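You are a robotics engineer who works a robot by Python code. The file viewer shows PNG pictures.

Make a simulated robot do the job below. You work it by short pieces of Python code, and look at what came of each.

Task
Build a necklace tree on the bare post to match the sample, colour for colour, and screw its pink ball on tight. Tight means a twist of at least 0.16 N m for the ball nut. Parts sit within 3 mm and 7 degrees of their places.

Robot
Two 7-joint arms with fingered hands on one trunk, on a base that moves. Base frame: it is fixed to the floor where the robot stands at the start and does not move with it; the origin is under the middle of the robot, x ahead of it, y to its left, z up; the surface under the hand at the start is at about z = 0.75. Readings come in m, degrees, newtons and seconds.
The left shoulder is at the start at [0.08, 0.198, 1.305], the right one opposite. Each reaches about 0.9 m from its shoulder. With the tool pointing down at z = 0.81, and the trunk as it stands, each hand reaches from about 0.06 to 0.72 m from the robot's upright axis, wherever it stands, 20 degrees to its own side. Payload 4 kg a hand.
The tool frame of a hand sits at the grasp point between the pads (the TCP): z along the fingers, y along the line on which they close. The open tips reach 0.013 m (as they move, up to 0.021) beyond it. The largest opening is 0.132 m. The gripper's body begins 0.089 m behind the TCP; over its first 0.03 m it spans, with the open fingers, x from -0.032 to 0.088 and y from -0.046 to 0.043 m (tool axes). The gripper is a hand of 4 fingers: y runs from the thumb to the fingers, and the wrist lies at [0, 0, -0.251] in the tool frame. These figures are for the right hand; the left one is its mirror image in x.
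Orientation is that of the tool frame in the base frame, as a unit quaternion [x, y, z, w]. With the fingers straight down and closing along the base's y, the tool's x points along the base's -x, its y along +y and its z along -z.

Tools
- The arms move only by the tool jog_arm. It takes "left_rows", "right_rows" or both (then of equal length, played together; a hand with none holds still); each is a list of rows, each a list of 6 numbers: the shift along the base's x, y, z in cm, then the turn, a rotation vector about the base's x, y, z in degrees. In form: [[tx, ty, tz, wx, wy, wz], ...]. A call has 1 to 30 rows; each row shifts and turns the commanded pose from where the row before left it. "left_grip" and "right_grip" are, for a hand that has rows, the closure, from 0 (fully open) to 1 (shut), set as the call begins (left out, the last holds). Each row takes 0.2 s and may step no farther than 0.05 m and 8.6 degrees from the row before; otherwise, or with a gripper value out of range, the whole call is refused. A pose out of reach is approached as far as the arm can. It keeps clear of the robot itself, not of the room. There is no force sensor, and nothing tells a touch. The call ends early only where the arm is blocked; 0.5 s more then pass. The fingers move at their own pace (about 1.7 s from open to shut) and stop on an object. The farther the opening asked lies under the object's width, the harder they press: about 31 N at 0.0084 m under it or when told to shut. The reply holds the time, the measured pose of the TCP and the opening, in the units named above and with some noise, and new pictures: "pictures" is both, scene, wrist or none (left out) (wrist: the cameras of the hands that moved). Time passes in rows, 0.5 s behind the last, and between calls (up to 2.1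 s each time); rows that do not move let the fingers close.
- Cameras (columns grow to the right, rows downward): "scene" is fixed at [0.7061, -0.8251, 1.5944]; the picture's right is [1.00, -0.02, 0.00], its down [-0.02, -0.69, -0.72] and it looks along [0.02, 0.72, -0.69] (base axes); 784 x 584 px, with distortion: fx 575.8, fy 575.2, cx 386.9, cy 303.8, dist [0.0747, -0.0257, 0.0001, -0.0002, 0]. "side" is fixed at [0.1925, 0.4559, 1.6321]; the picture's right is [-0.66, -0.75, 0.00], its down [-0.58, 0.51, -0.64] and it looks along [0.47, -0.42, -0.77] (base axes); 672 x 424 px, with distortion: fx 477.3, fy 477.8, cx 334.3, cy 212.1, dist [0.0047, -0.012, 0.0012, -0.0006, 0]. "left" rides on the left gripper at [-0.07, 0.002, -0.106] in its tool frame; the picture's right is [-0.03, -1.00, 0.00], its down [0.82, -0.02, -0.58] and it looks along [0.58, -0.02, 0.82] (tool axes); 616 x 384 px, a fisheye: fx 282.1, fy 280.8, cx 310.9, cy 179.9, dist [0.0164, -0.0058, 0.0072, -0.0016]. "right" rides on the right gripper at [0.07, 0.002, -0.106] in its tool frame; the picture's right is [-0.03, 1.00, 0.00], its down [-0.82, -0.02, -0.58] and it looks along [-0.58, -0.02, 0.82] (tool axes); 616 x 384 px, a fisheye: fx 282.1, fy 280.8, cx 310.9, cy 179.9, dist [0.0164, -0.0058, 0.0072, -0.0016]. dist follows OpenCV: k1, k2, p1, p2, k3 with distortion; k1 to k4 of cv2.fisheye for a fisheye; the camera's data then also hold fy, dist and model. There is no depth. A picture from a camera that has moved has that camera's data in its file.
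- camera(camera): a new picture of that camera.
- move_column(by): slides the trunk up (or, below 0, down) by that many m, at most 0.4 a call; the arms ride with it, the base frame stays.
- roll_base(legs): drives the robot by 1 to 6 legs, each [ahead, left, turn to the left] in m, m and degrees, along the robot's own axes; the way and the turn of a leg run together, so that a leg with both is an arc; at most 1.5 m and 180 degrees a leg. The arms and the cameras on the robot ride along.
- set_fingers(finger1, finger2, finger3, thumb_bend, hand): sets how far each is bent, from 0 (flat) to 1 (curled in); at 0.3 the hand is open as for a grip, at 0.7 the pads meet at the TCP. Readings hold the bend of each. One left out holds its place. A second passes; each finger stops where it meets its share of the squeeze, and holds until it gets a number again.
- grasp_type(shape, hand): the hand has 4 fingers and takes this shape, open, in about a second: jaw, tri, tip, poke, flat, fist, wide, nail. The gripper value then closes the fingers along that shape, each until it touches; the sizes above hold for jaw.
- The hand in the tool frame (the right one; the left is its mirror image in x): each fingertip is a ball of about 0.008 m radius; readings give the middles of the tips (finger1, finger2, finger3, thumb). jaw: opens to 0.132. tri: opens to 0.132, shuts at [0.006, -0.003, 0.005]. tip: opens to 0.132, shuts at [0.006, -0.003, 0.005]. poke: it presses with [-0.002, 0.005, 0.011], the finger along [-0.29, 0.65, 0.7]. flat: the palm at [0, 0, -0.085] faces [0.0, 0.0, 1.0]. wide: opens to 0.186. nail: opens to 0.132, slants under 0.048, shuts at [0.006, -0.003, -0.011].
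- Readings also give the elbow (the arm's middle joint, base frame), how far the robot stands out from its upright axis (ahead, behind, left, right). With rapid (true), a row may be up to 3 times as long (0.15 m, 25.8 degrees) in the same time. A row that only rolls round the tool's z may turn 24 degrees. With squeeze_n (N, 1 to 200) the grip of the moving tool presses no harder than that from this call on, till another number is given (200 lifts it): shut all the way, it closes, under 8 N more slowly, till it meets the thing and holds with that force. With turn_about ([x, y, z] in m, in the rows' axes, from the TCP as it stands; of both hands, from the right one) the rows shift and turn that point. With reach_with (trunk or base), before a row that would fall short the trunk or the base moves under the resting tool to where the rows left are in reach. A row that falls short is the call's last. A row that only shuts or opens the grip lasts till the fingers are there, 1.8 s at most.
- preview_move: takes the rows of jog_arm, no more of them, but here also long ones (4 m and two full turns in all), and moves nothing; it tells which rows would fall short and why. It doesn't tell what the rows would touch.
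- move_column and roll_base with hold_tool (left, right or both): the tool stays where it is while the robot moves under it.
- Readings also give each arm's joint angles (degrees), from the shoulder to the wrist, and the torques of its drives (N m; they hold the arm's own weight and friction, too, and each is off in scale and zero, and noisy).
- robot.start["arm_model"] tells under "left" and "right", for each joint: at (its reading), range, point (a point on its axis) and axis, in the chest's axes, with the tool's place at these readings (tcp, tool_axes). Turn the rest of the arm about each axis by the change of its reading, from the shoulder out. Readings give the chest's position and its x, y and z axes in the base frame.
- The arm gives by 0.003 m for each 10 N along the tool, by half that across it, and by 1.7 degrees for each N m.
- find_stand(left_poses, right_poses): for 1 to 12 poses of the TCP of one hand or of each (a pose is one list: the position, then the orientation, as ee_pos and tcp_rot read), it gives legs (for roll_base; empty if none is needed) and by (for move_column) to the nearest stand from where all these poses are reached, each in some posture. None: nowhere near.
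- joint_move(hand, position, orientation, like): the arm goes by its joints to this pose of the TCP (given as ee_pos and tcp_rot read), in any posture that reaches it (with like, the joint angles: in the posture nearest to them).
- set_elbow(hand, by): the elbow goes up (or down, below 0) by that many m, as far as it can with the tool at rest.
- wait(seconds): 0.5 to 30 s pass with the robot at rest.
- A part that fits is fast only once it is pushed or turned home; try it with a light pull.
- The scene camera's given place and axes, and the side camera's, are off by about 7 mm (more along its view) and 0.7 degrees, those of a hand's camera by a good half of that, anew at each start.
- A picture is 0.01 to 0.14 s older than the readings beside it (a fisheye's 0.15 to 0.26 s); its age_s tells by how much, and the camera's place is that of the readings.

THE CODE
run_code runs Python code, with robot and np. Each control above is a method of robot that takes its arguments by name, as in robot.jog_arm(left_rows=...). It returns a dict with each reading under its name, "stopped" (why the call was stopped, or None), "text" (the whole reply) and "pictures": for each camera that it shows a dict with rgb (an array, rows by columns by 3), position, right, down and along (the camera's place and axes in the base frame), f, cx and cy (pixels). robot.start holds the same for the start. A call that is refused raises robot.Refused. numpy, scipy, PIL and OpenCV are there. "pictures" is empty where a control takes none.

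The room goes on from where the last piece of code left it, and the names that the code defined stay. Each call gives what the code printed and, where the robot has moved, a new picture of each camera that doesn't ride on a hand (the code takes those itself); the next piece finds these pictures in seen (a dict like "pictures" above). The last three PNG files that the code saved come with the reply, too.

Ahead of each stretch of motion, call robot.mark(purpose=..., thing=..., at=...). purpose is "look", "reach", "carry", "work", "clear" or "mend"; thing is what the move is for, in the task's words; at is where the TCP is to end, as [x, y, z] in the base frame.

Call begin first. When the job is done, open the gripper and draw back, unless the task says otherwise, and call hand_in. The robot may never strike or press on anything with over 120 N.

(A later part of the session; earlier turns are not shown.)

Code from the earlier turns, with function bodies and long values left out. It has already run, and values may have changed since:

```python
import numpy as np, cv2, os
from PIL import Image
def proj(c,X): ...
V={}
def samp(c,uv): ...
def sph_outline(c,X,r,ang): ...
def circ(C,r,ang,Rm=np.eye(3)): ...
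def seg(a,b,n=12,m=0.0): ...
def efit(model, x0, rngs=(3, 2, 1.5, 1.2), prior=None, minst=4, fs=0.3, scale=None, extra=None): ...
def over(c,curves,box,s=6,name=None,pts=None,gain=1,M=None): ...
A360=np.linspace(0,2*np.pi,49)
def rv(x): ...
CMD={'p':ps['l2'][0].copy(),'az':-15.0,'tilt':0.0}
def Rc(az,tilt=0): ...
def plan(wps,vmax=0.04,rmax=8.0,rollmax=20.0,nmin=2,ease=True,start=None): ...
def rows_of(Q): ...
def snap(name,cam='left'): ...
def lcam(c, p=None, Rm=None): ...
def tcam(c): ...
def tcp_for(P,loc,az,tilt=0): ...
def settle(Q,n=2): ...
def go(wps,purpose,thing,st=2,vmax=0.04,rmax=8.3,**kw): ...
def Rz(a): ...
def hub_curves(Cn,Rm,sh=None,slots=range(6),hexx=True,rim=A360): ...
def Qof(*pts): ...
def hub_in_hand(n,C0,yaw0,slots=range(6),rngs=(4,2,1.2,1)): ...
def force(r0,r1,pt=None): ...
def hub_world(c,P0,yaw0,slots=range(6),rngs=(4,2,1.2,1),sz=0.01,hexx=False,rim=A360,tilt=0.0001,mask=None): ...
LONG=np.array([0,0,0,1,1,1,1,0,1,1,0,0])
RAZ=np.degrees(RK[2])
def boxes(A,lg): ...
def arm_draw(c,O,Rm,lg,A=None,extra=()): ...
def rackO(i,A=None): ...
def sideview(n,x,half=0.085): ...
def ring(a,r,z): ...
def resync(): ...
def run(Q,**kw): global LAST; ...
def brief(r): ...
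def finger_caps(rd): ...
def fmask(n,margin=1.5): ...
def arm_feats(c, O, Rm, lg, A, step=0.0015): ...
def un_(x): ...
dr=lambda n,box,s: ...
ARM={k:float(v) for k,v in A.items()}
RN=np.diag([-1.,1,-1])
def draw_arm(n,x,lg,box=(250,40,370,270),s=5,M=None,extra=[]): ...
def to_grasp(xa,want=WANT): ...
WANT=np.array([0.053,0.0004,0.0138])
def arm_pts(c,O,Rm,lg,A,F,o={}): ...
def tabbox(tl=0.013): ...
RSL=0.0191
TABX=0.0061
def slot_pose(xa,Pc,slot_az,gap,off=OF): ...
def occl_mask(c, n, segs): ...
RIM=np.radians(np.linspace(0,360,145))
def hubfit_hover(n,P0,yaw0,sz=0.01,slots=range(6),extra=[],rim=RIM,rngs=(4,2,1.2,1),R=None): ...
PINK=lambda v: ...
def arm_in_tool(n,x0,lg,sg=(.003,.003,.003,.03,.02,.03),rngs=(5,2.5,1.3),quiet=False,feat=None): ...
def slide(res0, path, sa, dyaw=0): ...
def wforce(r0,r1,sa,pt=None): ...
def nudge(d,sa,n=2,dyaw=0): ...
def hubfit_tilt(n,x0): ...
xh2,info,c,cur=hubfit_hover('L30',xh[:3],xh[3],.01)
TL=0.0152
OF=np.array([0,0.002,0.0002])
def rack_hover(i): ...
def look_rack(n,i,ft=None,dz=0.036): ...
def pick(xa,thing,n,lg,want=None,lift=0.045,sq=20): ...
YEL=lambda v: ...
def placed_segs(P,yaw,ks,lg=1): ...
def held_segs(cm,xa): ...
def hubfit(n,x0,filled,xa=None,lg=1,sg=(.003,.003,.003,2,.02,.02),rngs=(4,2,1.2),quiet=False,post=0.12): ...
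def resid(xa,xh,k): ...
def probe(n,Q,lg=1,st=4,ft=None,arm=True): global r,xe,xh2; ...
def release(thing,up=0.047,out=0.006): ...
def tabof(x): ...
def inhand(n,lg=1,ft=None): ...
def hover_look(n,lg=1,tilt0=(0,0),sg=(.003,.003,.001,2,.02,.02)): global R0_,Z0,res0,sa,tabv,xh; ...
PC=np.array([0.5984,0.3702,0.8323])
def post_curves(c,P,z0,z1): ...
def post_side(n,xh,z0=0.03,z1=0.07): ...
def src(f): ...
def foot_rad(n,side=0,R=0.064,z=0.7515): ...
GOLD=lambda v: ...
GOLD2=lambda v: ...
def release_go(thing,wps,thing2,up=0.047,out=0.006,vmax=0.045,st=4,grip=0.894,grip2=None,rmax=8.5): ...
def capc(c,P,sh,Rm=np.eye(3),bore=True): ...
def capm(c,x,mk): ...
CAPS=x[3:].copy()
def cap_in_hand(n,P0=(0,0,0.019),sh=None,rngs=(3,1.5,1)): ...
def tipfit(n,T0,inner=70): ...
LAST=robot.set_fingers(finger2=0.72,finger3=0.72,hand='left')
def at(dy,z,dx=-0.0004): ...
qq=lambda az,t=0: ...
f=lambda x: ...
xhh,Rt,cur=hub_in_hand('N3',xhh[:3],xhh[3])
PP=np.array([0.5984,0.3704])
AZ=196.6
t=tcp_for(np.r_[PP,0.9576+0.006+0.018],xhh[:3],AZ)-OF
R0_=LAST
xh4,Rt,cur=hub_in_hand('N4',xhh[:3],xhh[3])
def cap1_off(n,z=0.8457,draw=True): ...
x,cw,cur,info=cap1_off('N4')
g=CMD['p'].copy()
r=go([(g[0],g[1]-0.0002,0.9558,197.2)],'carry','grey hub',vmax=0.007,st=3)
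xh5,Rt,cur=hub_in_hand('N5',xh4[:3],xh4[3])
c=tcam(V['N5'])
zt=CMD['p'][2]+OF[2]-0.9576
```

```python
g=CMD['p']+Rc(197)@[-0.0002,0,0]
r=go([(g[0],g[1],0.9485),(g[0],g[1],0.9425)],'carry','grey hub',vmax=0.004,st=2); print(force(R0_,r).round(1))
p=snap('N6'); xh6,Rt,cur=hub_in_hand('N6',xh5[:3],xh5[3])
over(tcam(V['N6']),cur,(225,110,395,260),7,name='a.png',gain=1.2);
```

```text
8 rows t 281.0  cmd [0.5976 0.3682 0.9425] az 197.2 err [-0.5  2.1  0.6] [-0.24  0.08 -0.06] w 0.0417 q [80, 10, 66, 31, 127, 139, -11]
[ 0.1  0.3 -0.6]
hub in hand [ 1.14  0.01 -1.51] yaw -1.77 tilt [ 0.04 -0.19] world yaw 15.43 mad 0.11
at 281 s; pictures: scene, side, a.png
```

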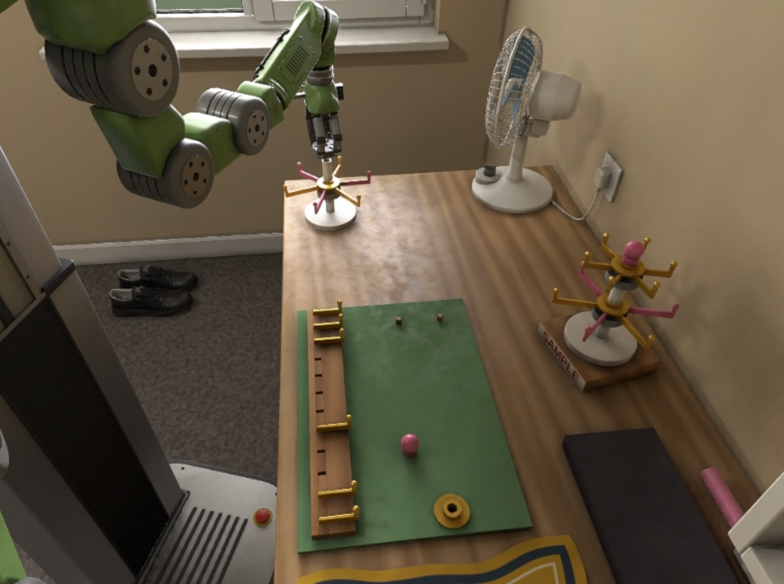

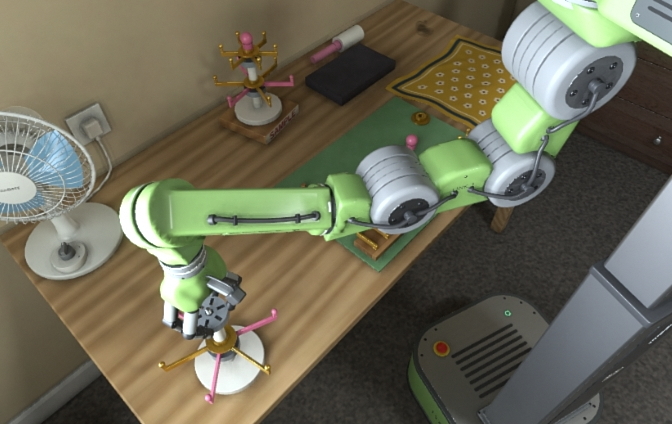

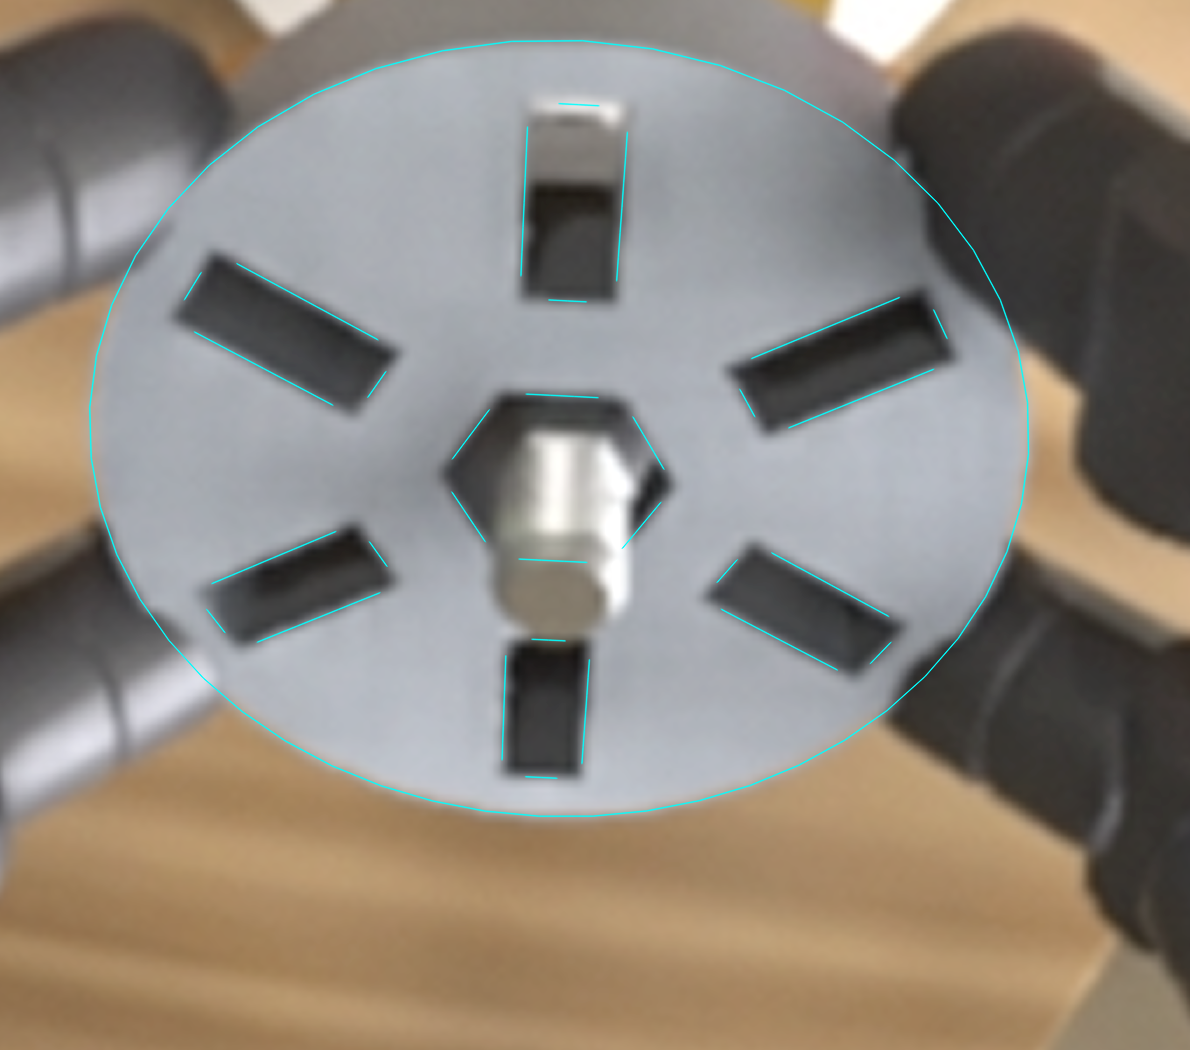

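```python
g=CMD['p'].copy()
r=go([(g[0],g[1],0.9230)],'carry','grey hub',vmax=0.006,st=2); print(force(R0_,r).round(1)); snap('N7'); xh7,Rt,cur=hub_in_hand('N7',xh6[:3],xh6[3])
g=CMD['p'].copy(); e=np.r_[g[:2],0.985]
robot.mark(purpose='clear',thing='grey hub',at=e.round(4).tolist())
Q=np.vstack([Qof(g+[0,0,.0002],g+[0,0,.0004],g+[0,0,.001]),plan([tuple(e)],vmax=0.022,start=dict(CMD,p=g+[0,0,.001]))[1:]])
r=run(settle(Q,2),left_grip=0.52); p=snap('N8')
cm=V['N8']['cmd']; c=lcam(V['N8'],cm['p']+OF,Rc(cm['az'])); mk=occl_mask(c,'N8',[(np.r_[PP,0.925],np.r_[PP,0.956],0.007)])
x,cur=hub_world(c,np.r_[PP,0.9247],15.5,tilt=0.02,mask=mk)
over(c,cur,(230,60,390,220),7,name='a.png',gain=1.1)
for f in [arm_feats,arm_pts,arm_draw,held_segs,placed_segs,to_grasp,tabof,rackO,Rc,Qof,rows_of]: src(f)
print(RN,ARM,TABX,TL,WANT,RIM)
```

```text
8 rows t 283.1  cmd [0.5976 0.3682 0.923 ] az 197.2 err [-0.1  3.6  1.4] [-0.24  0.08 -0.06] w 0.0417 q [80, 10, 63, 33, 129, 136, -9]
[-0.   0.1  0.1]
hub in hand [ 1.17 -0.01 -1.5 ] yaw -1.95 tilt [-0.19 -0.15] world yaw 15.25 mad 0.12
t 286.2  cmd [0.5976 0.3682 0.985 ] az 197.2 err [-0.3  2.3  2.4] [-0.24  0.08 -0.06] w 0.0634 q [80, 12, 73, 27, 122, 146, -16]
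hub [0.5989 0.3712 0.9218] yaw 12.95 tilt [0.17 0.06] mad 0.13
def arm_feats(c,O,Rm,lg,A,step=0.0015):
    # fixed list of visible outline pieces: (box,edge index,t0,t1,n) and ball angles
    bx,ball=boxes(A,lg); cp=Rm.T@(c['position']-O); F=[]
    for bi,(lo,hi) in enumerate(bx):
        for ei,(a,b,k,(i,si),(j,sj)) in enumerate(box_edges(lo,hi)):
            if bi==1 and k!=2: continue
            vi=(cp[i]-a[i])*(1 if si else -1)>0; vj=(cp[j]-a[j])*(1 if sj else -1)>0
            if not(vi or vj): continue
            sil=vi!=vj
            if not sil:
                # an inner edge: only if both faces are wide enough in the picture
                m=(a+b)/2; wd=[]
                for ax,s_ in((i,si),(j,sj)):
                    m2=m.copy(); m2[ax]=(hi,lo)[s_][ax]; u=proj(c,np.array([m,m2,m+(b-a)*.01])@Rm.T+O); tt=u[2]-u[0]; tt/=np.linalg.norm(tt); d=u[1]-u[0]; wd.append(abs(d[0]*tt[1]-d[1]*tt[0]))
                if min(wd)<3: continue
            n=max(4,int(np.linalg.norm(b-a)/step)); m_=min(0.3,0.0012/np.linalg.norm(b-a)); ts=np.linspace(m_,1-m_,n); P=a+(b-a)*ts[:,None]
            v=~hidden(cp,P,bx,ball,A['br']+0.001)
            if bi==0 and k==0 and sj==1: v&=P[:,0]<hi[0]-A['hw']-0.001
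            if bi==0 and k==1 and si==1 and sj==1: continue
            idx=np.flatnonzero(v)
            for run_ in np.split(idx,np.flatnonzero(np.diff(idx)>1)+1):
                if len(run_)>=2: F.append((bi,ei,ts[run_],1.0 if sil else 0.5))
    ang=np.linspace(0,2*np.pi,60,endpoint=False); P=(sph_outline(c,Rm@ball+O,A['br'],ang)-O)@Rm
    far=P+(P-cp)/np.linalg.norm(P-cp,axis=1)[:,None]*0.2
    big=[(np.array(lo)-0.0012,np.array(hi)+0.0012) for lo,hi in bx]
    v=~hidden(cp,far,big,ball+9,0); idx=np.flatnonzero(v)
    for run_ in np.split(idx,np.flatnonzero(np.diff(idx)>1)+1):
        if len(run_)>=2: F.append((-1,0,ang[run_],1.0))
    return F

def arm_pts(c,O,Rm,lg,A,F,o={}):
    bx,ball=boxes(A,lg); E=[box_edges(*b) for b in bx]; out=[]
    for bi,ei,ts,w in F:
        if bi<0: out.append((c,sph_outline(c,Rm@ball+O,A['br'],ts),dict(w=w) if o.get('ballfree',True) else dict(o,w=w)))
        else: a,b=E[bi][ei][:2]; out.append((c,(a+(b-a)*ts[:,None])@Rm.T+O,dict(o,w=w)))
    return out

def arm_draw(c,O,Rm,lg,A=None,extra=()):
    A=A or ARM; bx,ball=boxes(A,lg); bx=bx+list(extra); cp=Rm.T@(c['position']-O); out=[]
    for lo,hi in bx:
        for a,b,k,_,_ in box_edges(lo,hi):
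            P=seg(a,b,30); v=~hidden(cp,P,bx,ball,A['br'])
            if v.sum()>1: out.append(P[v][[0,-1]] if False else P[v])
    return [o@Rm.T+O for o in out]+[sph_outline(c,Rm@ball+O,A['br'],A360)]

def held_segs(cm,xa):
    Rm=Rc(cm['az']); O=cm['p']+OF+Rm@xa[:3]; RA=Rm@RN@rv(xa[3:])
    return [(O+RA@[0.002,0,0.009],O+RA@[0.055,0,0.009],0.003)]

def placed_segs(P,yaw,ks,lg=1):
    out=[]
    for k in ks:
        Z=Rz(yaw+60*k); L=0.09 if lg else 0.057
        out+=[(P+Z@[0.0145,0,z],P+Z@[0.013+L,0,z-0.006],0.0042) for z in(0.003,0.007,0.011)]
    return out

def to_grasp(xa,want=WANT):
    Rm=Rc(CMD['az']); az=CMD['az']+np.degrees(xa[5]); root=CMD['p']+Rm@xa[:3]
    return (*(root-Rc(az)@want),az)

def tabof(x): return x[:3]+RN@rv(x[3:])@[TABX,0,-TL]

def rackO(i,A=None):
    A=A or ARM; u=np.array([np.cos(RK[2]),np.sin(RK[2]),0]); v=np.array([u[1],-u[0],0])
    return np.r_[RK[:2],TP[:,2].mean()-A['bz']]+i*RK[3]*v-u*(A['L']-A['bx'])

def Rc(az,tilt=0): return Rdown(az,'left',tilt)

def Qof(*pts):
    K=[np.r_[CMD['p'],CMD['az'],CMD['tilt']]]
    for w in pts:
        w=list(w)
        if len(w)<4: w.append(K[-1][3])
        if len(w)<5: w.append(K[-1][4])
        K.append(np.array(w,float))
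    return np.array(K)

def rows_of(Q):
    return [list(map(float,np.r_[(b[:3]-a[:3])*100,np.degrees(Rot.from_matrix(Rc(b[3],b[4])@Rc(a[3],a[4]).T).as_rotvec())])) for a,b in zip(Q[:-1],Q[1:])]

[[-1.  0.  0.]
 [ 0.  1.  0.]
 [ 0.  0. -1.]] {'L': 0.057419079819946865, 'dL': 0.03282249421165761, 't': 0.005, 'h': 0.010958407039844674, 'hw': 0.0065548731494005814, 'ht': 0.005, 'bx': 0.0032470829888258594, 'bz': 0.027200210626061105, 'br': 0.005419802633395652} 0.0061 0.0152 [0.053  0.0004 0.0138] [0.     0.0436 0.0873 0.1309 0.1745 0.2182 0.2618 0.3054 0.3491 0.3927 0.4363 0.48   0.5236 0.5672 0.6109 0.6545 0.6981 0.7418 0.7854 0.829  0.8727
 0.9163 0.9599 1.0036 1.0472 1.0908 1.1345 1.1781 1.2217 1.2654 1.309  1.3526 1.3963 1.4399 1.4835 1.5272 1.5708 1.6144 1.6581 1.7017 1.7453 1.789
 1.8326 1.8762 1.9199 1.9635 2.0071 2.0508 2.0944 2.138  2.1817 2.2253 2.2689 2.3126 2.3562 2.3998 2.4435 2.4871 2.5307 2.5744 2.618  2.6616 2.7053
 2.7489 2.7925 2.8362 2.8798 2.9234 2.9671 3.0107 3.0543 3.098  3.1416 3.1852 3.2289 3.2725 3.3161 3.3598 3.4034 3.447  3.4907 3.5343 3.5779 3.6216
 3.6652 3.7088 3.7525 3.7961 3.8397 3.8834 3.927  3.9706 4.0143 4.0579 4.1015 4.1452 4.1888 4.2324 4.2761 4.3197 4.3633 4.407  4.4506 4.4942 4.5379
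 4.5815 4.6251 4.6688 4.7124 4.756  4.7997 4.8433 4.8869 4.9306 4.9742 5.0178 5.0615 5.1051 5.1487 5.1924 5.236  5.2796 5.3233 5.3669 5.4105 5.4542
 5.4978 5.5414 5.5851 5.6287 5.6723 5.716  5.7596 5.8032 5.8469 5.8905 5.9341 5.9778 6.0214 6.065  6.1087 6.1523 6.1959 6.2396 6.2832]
at 286 s; pictures: scene, side, a.png
```

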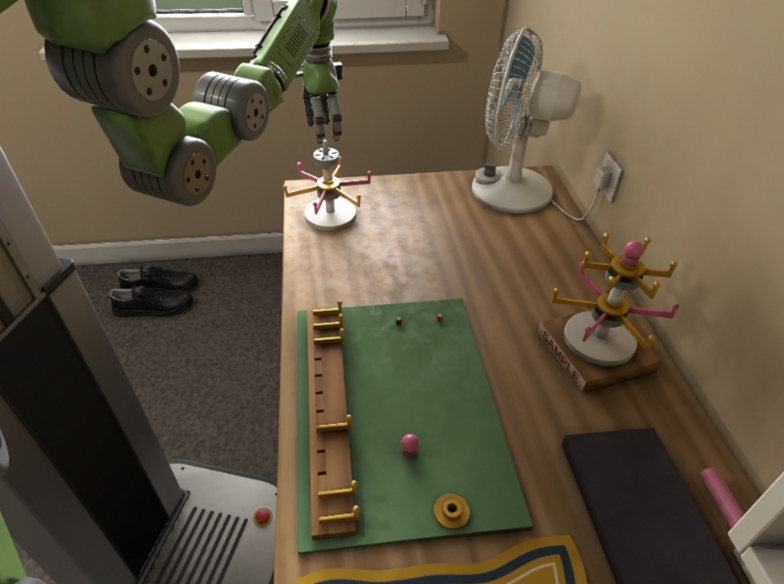

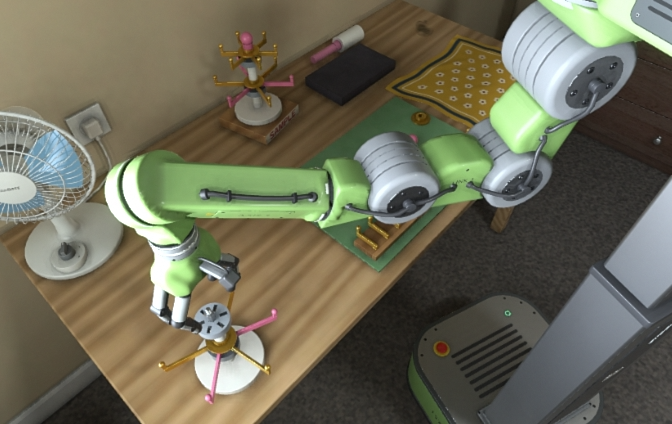

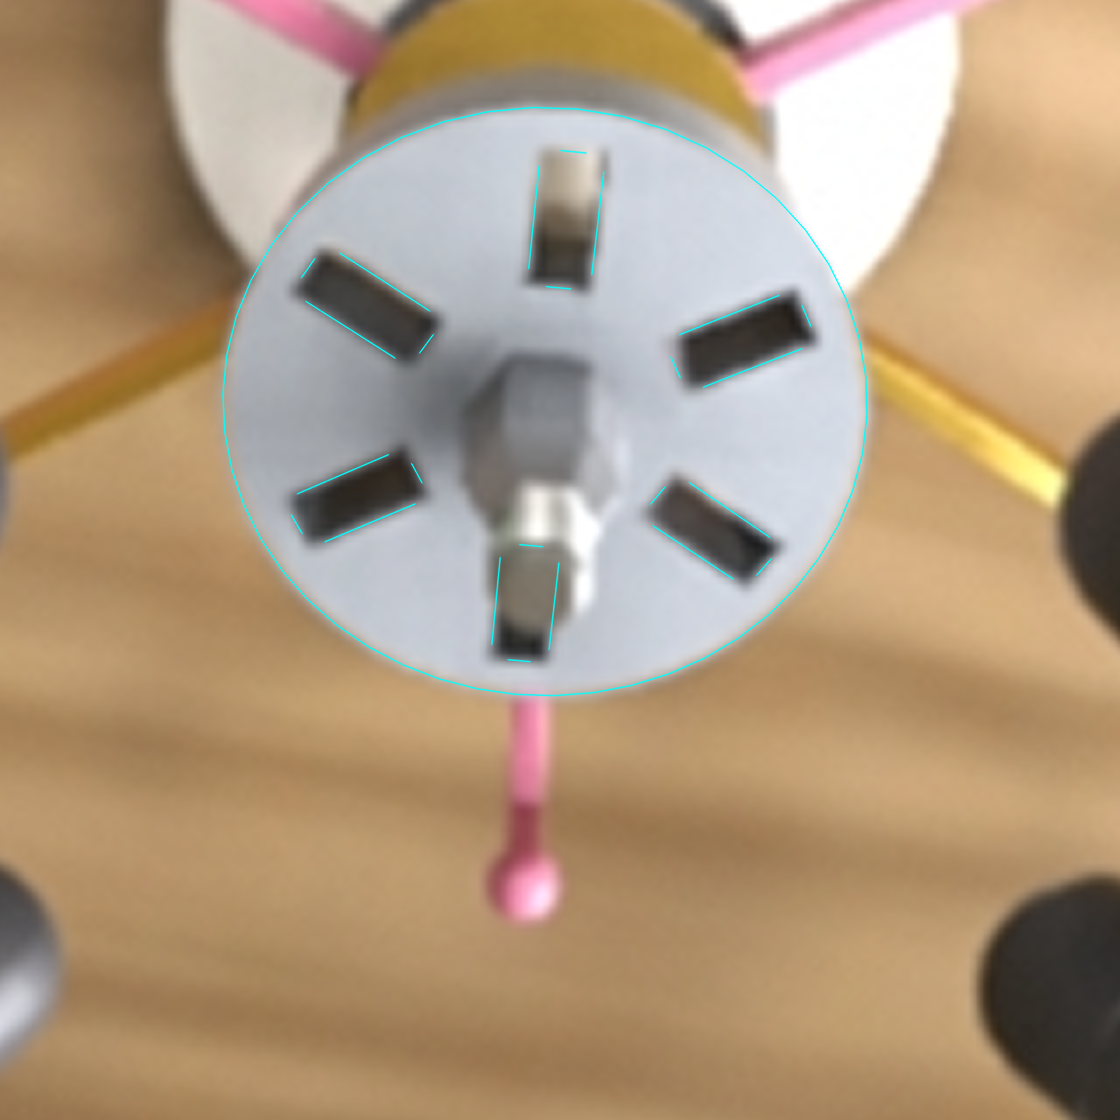

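```python
wrap=lambda a:(a+180)%360-180
AZO=0
def setgrip(rev):
    global RN,AZO,SGN
    RN=np.diag([1.,-1,-1]) if rev else np.diag([-1.,1,-1]); AZO=180 if rev else 0; SGN=-1 if rev else 1
def slot_pose(xa,Pc,slot_az,gap):
    az=slot_az-AZO-np.degrees(xa[5]); tab=tabof(xa)
    S=np.asarray(Pc)+RSL*np.array([np.cos(np.radians(slot_az)),np.sin(np.radians(slot_az)),0])+[0,0,gap]
    return (*(S-Rc(az)@tab-OF),az)
def resid(xa,xh,k):
    sa=xh[3]+60*k; tab=CMD['p']+OF+Rc(CMD['az'])@tabof(xa)
    Rh=rv([xh[4],xh[5],0])@Rz(sa); d=Rz(sa).T@(tab-xh[:3]-Rh@[RSL,0,0]); return np.r_[d*1e3,wrap(CMD['az']+AZO+np.degrees(xa[5])-sa)].round(2)
def look_rack(n,i,ft=None,dz=0.036):
    p=snap(n); x0=np.r_[0.053*SGN,0,0.0138+dz,0,0,np.radians(wrap(RAZ-0.3-AZO-CMD['az']))]
    return arm_in_tool(n,x0,LONG[i],sg=(.002,.002,.0007,.01,.004,.01),feat=ft)
def abox(): return (275,20,345,230) if AZO else (270,110,345,265)
def release_go(thing,wps,thing2,up=0.047,out=0.006,vmax=0.045,st=4,grip=0.894,grip2=None,rmax=8.5):
    g=CMD['p'].copy(); e=g+[0,0,up]+Rz(CMD['az']+AZO)@[out,0,0]
    Q1=np.vstack([Qof(g+[0,0,.0003],g+[0,0,.0004]),plan([tuple(e)],vmax=0.016,start=dict(CMD,p=g+[0,0,.0004]))[1:]])
    Q2=settle(plan(wps,vmax=vmax,rmax=rmax,rollmax=rmax,start=dict(CMD,p=e)),st)
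    Qp=np.vstack([Q1[:1],Q1[-1:],Q2[1:-1:2],Q2[-1:]]); t=robot.preview_move(left_rows=rows_of(Qp))['text']
    if 'every row is in reach' not in t: print(t); raise RuntimeError('not in reach')
    robot.mark(purpose='clear',thing=thing,at=e.round(4).tolist()); run(Q1,left_grip=grip); snap('rel')
    robot.mark(purpose='reach',thing=thing2,at=Q2[-1,:3].round(4).tolist()); print(len(Q2)-1,'rows',end=' ')
    return run(Q2,**({} if grip2 is None else {'left_grip':grip2}))
PC1=PC.copy(); PC=np.array([0.5985,0.3705,0.9232]); HY=13.0; FILLED=[]; POSTH=0.033
setgrip(True)
h=rack_hover(11)
r=go([(0.655,0.26,0.98,195),(0.745,-0.04,0.915,190),(0.715,-0.32,0.865,186),(h[0]+0.006,h[1]+0.012,h[2]+0.012,184.8),(*h,184.8)],'reach','gold short arm',st=4,vmax=0.045,left_grip=0.894)
xa,info=look_rack('O1',11,ft=GOLD2)
Image.fromarray(draw_arm('O1',xa,0,(250,0,370,230),5,info['M'])).save('a.png')
```

```text
26 rows t 292.3  cmd [ 0.6716 -0.4339  0.8259] az 184.8 err [-0.4  2.4  1.7] [-0.12  0.22  0.36] w 0.0147 q [-35, 2, 39, 64, 131, 134, 96]
O1 root [-54.53  -0.69  50.3 ] rpy [-0.03  0.12 -0.97] tab [-48.46  -0.58  65.52] mad 0.18 n 120
at 292 s; pictures: scene, side, a.png
```

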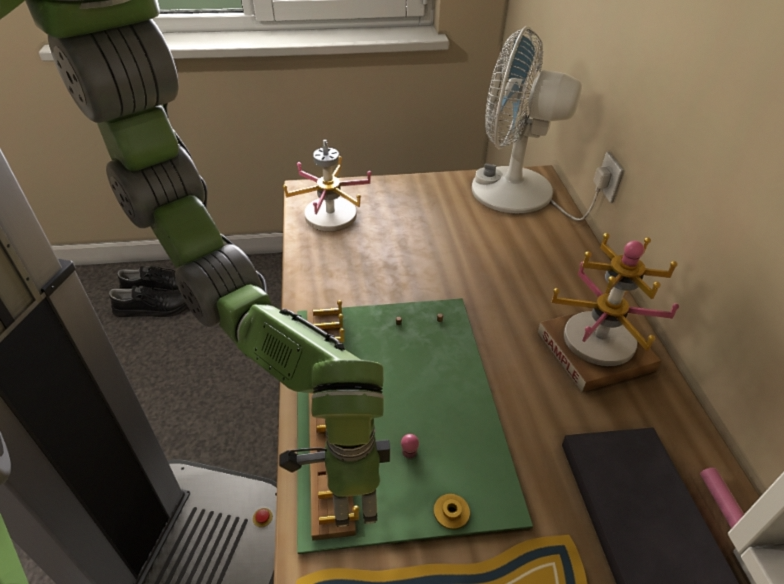

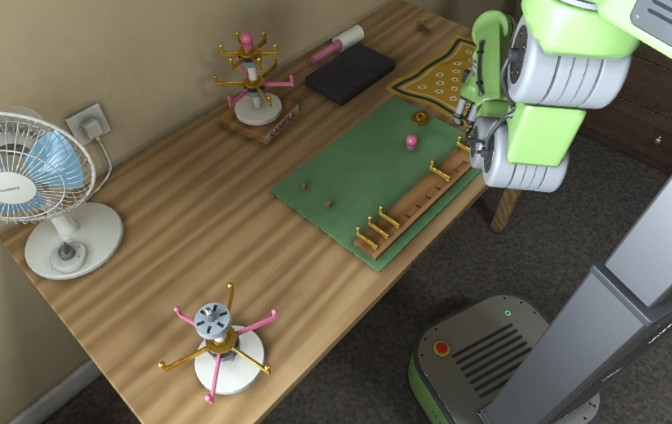

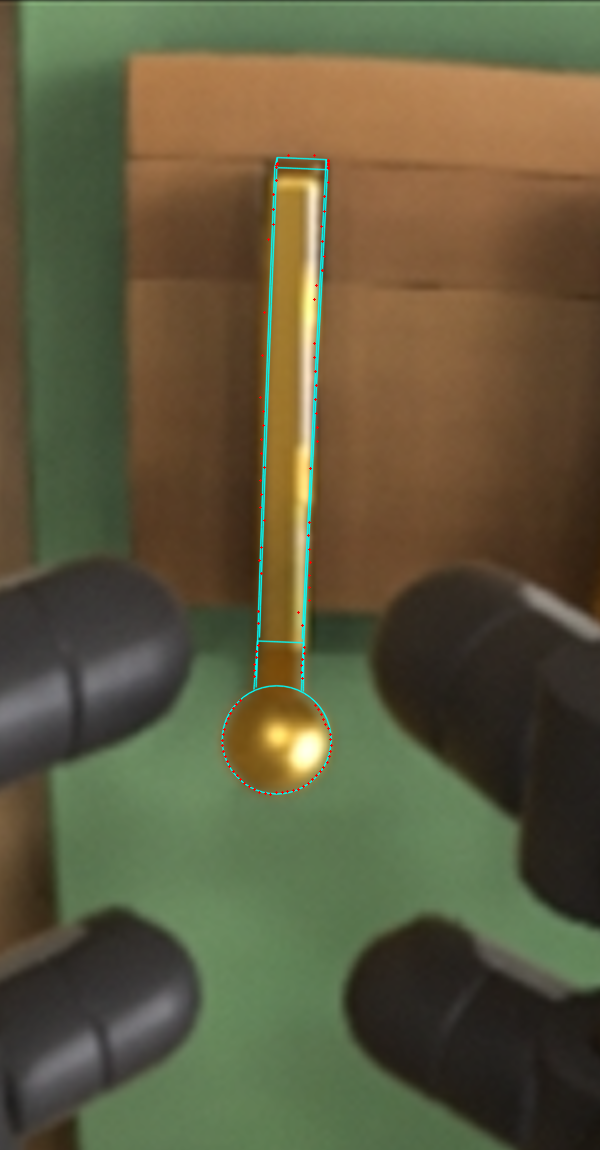

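```python
ims=[]
for ft in (None,GOLD):
    x,info=arm_in_tool('O1',[-0.0535,-0.0007,0.052,0,0,0],0,sg=(.002,.002,.002,.01,.004,.01),rngs=(1.5,1.2),feat=ft)
    ims.append(draw_arm('O1',x,0,(285,20,330,170),8,info['M']))
Image.fromarray(np.hstack(ims)).save('a.png'); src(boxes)
```

```text
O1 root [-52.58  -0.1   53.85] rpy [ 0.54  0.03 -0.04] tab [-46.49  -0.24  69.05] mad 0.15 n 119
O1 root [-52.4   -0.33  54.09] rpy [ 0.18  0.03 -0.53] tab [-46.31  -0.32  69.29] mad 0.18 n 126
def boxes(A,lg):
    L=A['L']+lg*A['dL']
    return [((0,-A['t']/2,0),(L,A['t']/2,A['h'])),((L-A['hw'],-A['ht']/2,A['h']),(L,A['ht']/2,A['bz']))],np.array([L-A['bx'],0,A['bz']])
at 292 s; pictures: a.png
```

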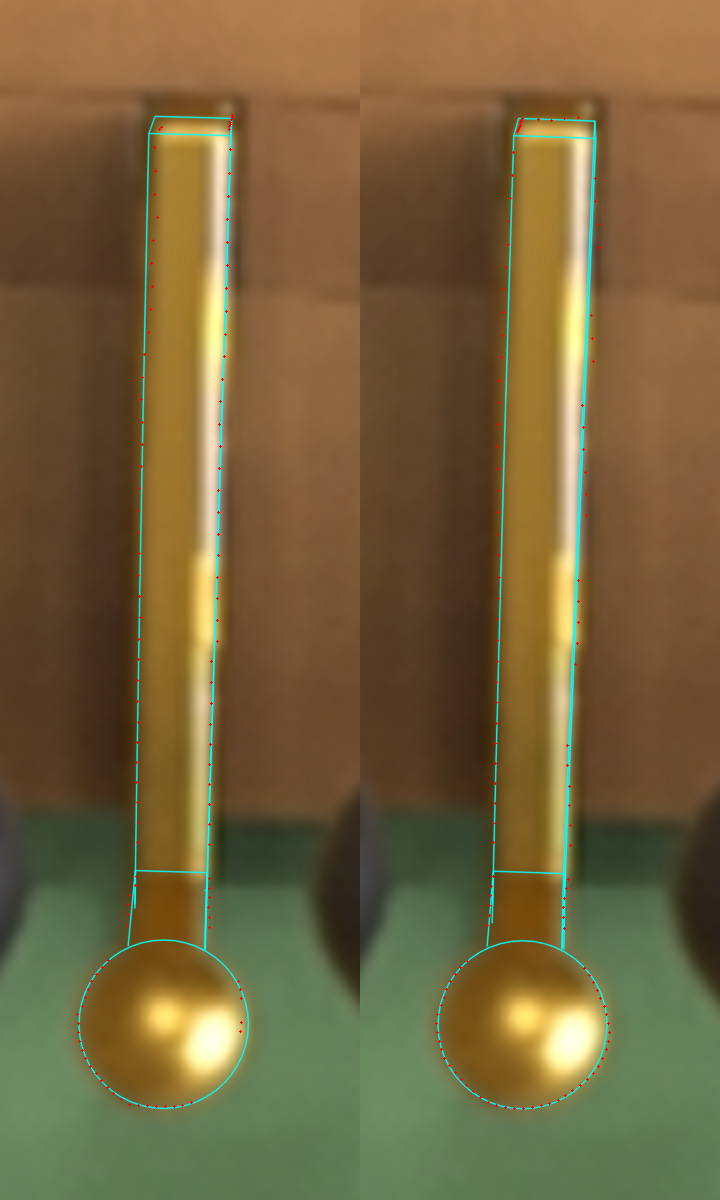

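```python
xa=np.array([-0.0533,-0.0001,0.0512,0,0,0])
p=pick(xa,'gold short arm','O2',0,want=np.array([-0.053,0.0001,0.0136]),sq=30)
over(p,[],(255,0,365,200),6,name='a.png',gain=1.2);
```

```text
8 rows t 293.9  cmd [ 0.6713 -0.4337  0.7883] az 184.8 err [-1.3  3.2  1. ] [-0.12  0.22  0.36] w 0.0147 q [-35, 4, 33, 64, 136, 125, 102]
t 295.3  cmd [ 0.6713 -0.4337  0.7883] az 184.8 err [-1.5  3.   1.2] [-0.12  0.22  0.36] w 0.0012 q [-35, 4, 33, 64, 136, 125, 102]
8 rows t 297.0  cmd [ 0.6713 -0.4337  0.8333] az 184.8 err [-1.8  3.2 -0.1] [-0.12  0.22  0.36] w 0.0012 q [-35, 2, 40, 65, 129, 136, 95]
[[-0.0177, 0.0067, 0.0034], [0.0175, 0.005, 0.004], [0.0181, -0.0032, 0.0034], [-0.0192, -0.0072, 0.0035]]
at 297 s; pictures: scene, side, a.png
```

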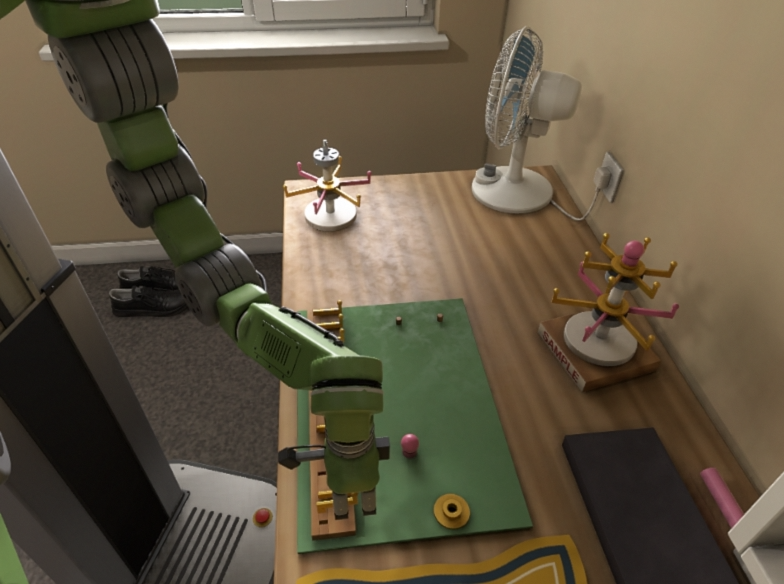

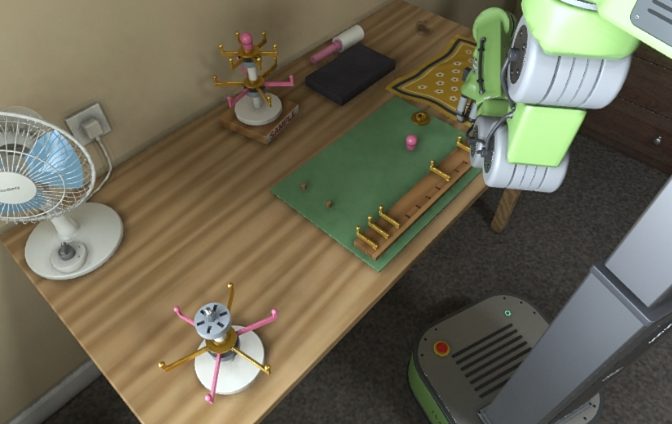

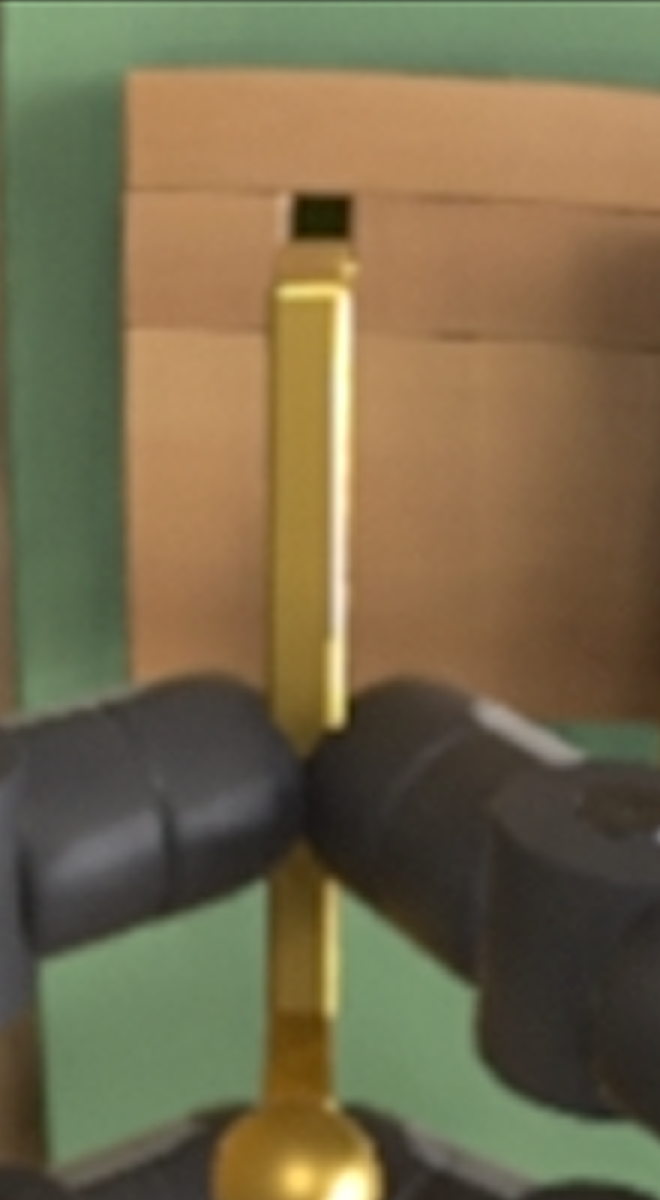

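```python
def rev_model(c,x,mk,tabend=True):
    Rm=RN@rv(x[3:]); O=x[:3]; A=ARM; W=lambda P:np.asarray(P)@Rm.T+O; t=A['t']/2; h=A['h']; L=A['L']; ball=np.array([L-A['bx'],0,A['bz']])
    ang=np.radians(np.arange(0,360,8.))
    out=[(c,W(seg((0.002,t,h),(0.049,t,h),30)),{'mask':mk}),(c,W(seg((0.002,-t,h),(0.049,-t,h),30)),{'mask':mk,'w':0.6}),
         (c,sph_outline(c,W(ball[None])[0],A['br'],ang),{'feat':GOLD}),
         (c,W(seg((L-A['hw'],-t*.6,h),(L-A['hw'],t*.6,h),5)),{'w':0.7})]
    if tabend: out.append((c,W(seg((0,-t*.6,-TL+0.0015),(0,t*.6,-TL+0.0015),6)),{'k':1.0}))
    return out
def rev_ridge(c,x):
    # the bright line along the root's top edge
    Rm=RN@rv(x[3:]); u=proj(c,np.array([[0.0003,y,ARM['h']-0.0003] for y in(-.0012,-.0004,.0004)])@Rm.T+x[:3]); t=np.arange(-3,3.01,0.125)
    pr=samp(c,u[:,None,:]+np.stack([0*t,t],1)[None])[...,:2].sum(-1).mean(0); return u.mean(0),t[pr.argmax()],pr
def arm_rev(n,x0,sg=(.002,.001,.001,.03,.02,.04),tabend=True,ridge=True):
    c=tcam(V[n]); mk=fmask(n); x0=np.array(x0,float); x=x0.copy()
    for rg in (4,2,1.2):
        u,d,pr=rev_ridge(c,x); v=u[1]+d
        ex=(lambda y:np.array([(rev_ridge0(c,y)-v)/0.15])) if ridge else None
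        x,info=efit(lambda x:rev_model(c,x,mk,tabend),x,rngs=(rg,),prior=(x0,np.array(sg)),scale=[1e-3]*3+[.02]*3,extra=ex)
    print(n,'root',(x[:3]*1e3).round(2),'rpy',np.degrees(x[3:]).round(2),'tab',(tabof(x)*1e3).round(2),'mad %.2f'%info['mad'],'n',info['n'],'ridge',round(v,2))
    Rm=RN@rv(x[3:]); cur=[k for _,k,_ in rev_model(c,x,mk,tabend)]+[seg((0,-.0025,ARM['h']),(0,.0025,ARM['h']),4)@Rm.T+x[:3]]
    return x,over(c,cur,(280,25,335,220),7,M=info['M'])
def rev_ridge0(c,x): return proj(c,(np.array([[0.0003,-.0004,ARM['h']-0.0003]])@(RN@rv(x[3:])).T+x[:3]))[0,1]
xa,im=arm_rev('O2',[-0.053,0,0.0142,0,0,0]); Image.fromarray(im).save('a.png')
```

```text
O2 root [-52.78   0.41  13.48] rpy [-0.11 -0.1   0.58] tab [-46.65   0.37  28.67] mad 0.10 n 87 ridge 48.1
at 297 s; pictures: a.png
```

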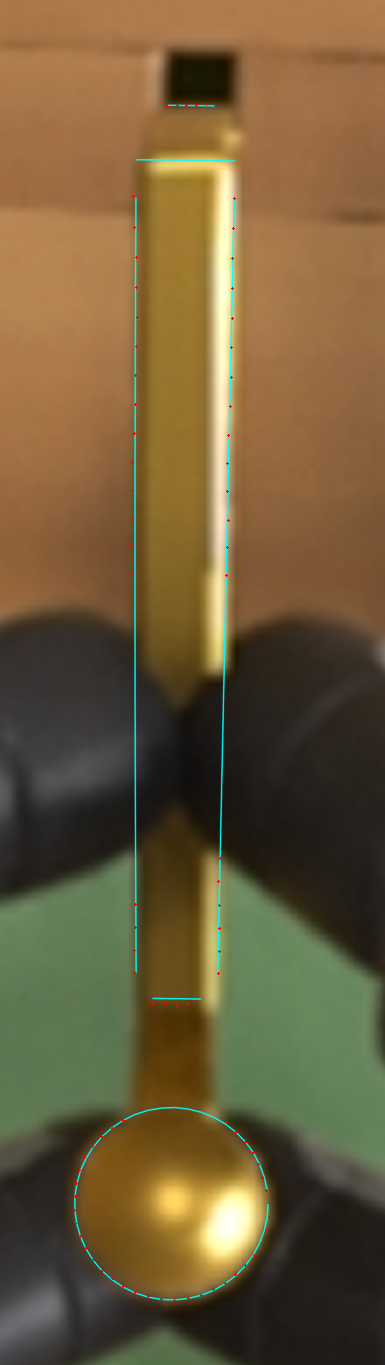

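```python
KS=5
w=slot_pose(xa,PC,HY+60*KS,0.005); print(w)
r=go([(0.695,-0.39,0.858,183),(0.745,-0.07,0.915,165),(0.725,0.17,0.965,143),(*ring(313,0.10,0.974),w[3]),(*ring(313,0.069,0.969),w[3]),w],'carry','gold short arm',st=4,vmax=0.045)
def hub_rev(n,x0,sg=(.003,.003,.001,3,.02,.02),rngs=(4,2,1.2)):
    cm=V[n]['cmd']; c=lcam(V[n],cm['p']+OF,Rc(cm['az'])); x0=np.array(x0,float); x=x0.copy()
    f=lambda x:hub_curves(x[:3],rv([x[4],x[5],0])@Rz(x[3]),slots=[k for k in range(6) if k not in FILLED and k!=KS],hexx=False,rim=RIM)
    Rm=Rc(cm['az']); O=cm['p']+OF+Rm@xa[:3]; RA=Rm@RN@rv(xa[3:])
    held=[(O+RA@[0.002,0,z],O+RA@[0.055,0,z],0.003) for z in(0.002,0.009)]
    for rg in (rngs,(1.2,1)):
        mk=occl_mask(c,n,[(x[:3],x[:3]+[0,0,0.012],0.007),(x[:3],x[:3]+[0,0,0.033],0.004)]+placed_segs(x[:3],x[3],FILLED,0)+held)
        x,info=efit(lambda x:[(c,k,{'mask':mk}) for k in f(x)],x,rngs=rg,prior=(x0,np.array(sg)),scale=[1e-3]*3+[1,.02,.02])
    cov=np.linalg.inv(info['J'].T@info['J'])*0.2**2
    print('hub',(x[:3]*1e3).round(2),'yaw %.2f'%x[3],'tilt',np.degrees(x[4:]).round(2),'mad %.2f'%info['mad'],'n',info['n'],'sd',(np.sqrt(np.diag(cov))*[1e3,1e3,1e3,1,57,57]).round(2))
    cur=hub_curves(x[:3],rv([x[4],x[5],0])@Rz(x[3]),hexx=False,rim=RIM)
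    return x,over(c,cur,(235,0,395,110),9,M=info['M'])
R0_=LAST; Z0=CMD['p'][2]; tabv=Rc(CMD['az'])@tabof(xa); snap('O3')
xh,im=hub_rev('O3',np.r_[PC,HY,0,0]); Image.fromarray(im).save('a.png'); res0=resid(xa,xh,KS); sa=xh[3]+60*KS; print('res',res0)
xe,im=arm_rev('O3',xa,tabend=False); Image.fromarray(im).save('b.png')
```

```text
(np.float64(0.6432763075073739), np.float64(0.3203447079154206), np.float64(0.9566681716687571), np.float64(132.42402453985076))
25 rows t 302.7  cmd [0.6433 0.3203 0.9567] az 132.4 err [0.6 1.  0.6] [-0.07  0.41  0.29] w 0.0012 q [72, 3, 78, 27, 127, 139, -68]
hub [599.27 370.36 920.98] yaw 12.84 tilt [-1.37  0.24] mad 0.16 n 109 sd [0.04 0.04 0.1  0.1  0.41 0.42]
res [-0.63 -0.42  6.94  0.16]
O3 root [-52.49   0.32  13.44] rpy [-0.27  0.01  0.21] tab [-46.39   0.37  28.65] mad 0.23 n 81 ridge 48.8
at 303 s; pictures: scene, side, a.png, b.png
```

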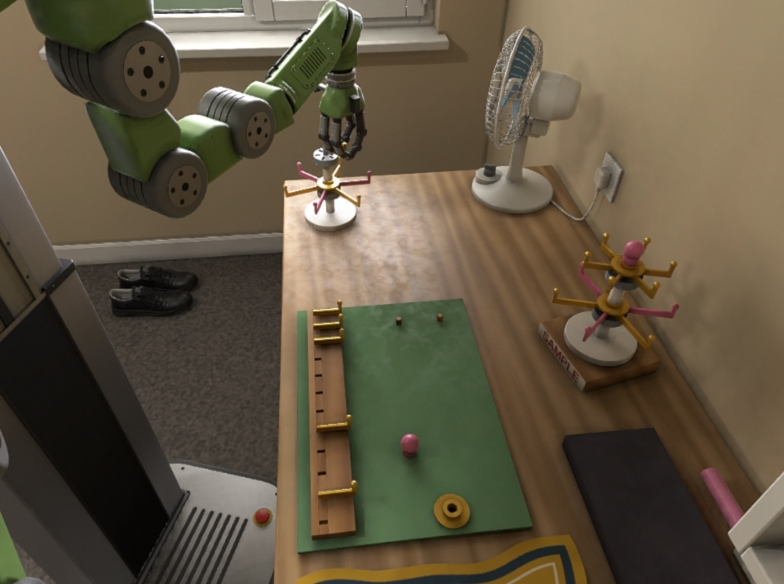

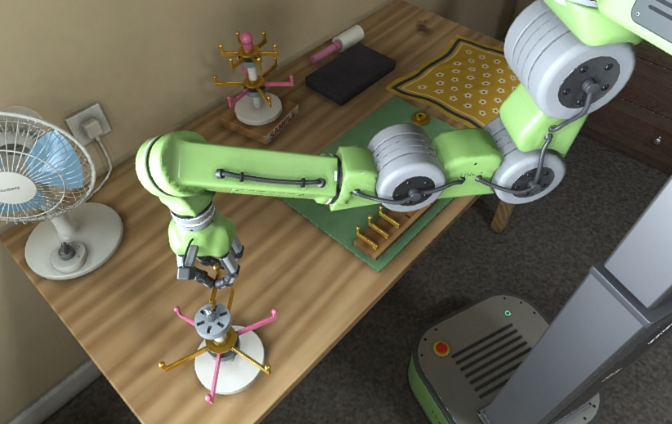

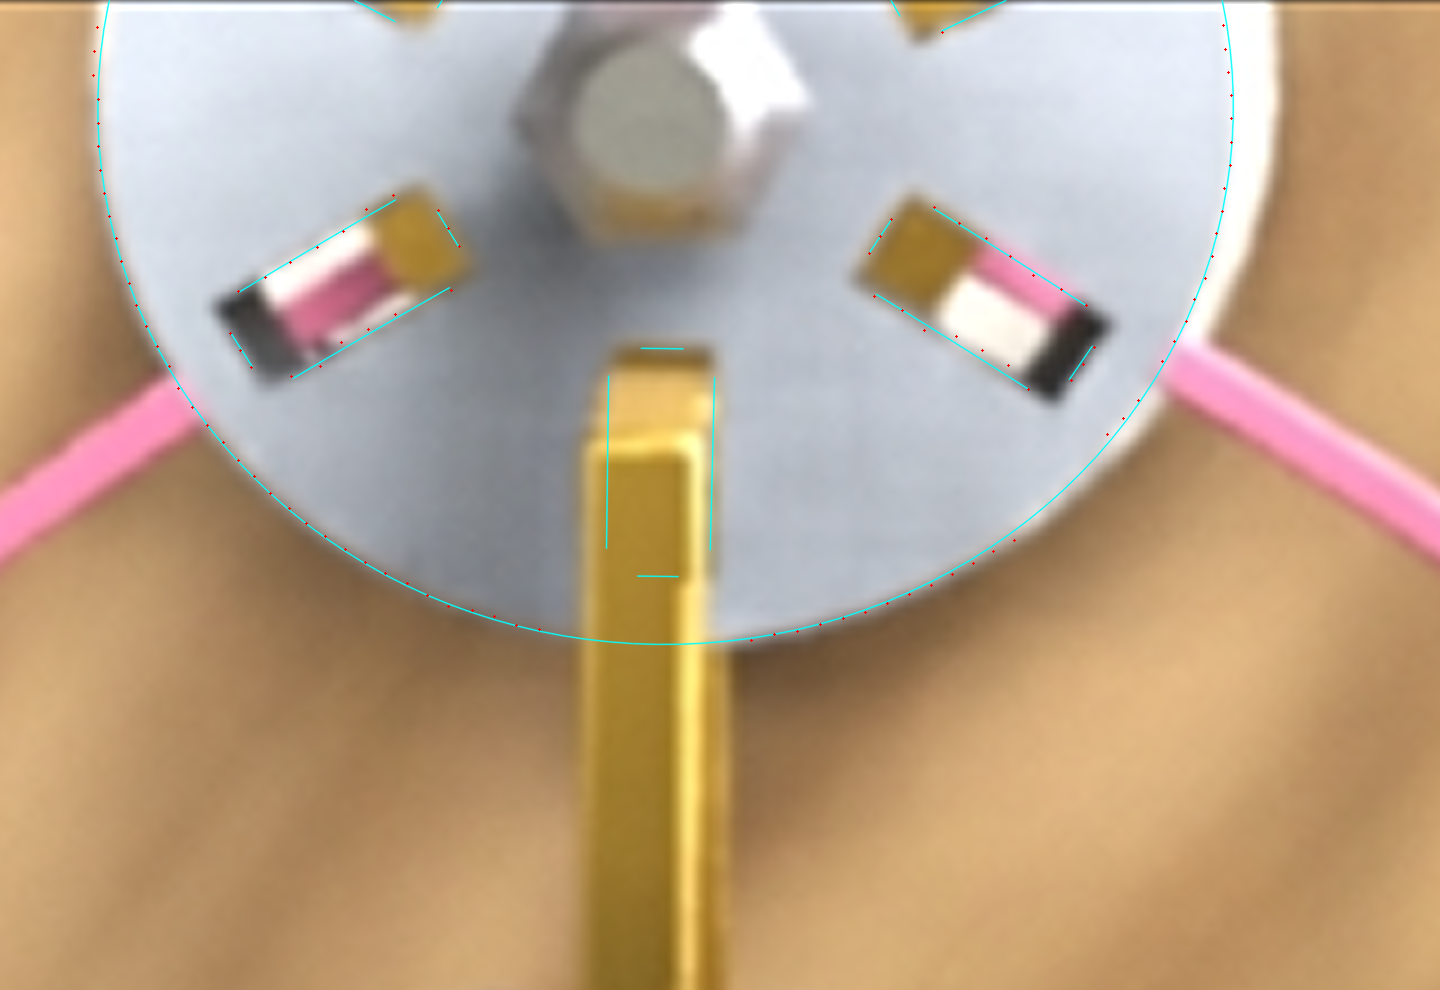

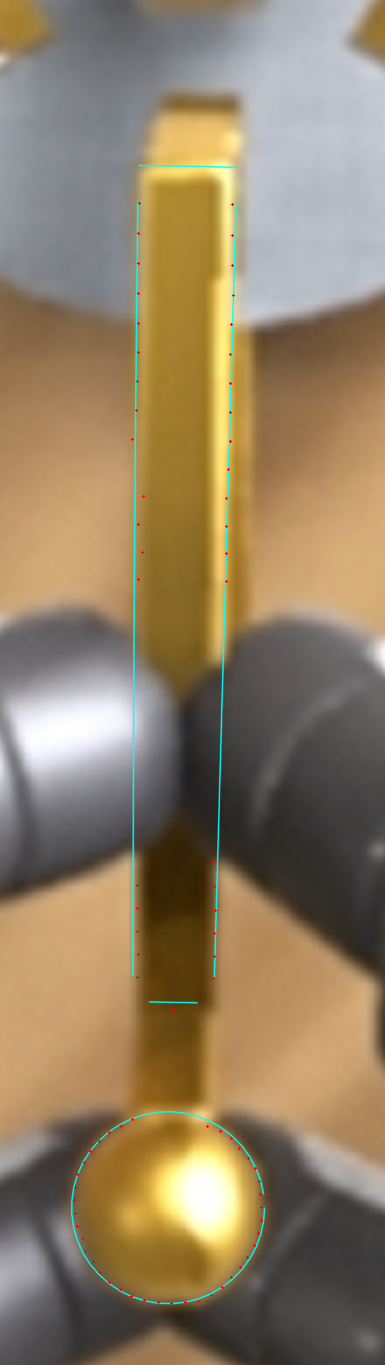

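```python
res0[0]=-0.45; res0[2]=6.2
robot.mark(purpose='carry',thing='gold short arm',at=(CMD['p']+[0,0,-0.0205]).round(4).tolist())
def probe_rev(n,Q,st=3):
    global xh2,xe,r
    r=run(settle(Q,st)); print('force',wforce(R0_,r,sa,tabv)); snap(n)
    xe,im2=arm_rev(n,xa,tabend=False); xh2,im=hub_rev(n,xh); print('res',resid(xe,xh2,KS)); Image.fromarray(im).save('a.png')
probe_rev('O4',slide(res0,[(-0.1,-0.05,3.5),(0,0,0.8),(0,0,-1.5),(0,0,-4)],sa))
```

```text
t 304.2  cmd [0.6439 0.3203 0.9465] az 132.4 err [-1.2  0.6  0.7] [-0.07  0.41  0.29] w 0.0012 q [72, 3, 77, 28, 128, 137, -67]
force [-0.1 -0.3  0.5]
O4 root [-52.57   0.23  13.19] rpy [-0.14  0.42  0.14] tab [-46.58   0.25  28.44] mad 0.19 n 80 ridge 48.9
hub [599.91 371.16 921.67] yaw 12.57 tilt [-0.22 -0.04] mad 0.10 n 114 sd [0.04 0.04 0.1  0.1  0.38 0.37]
res [ 0.05 -0.8  -3.5  -0.01]
at 304 s; pictures: scene, side, a.png
```

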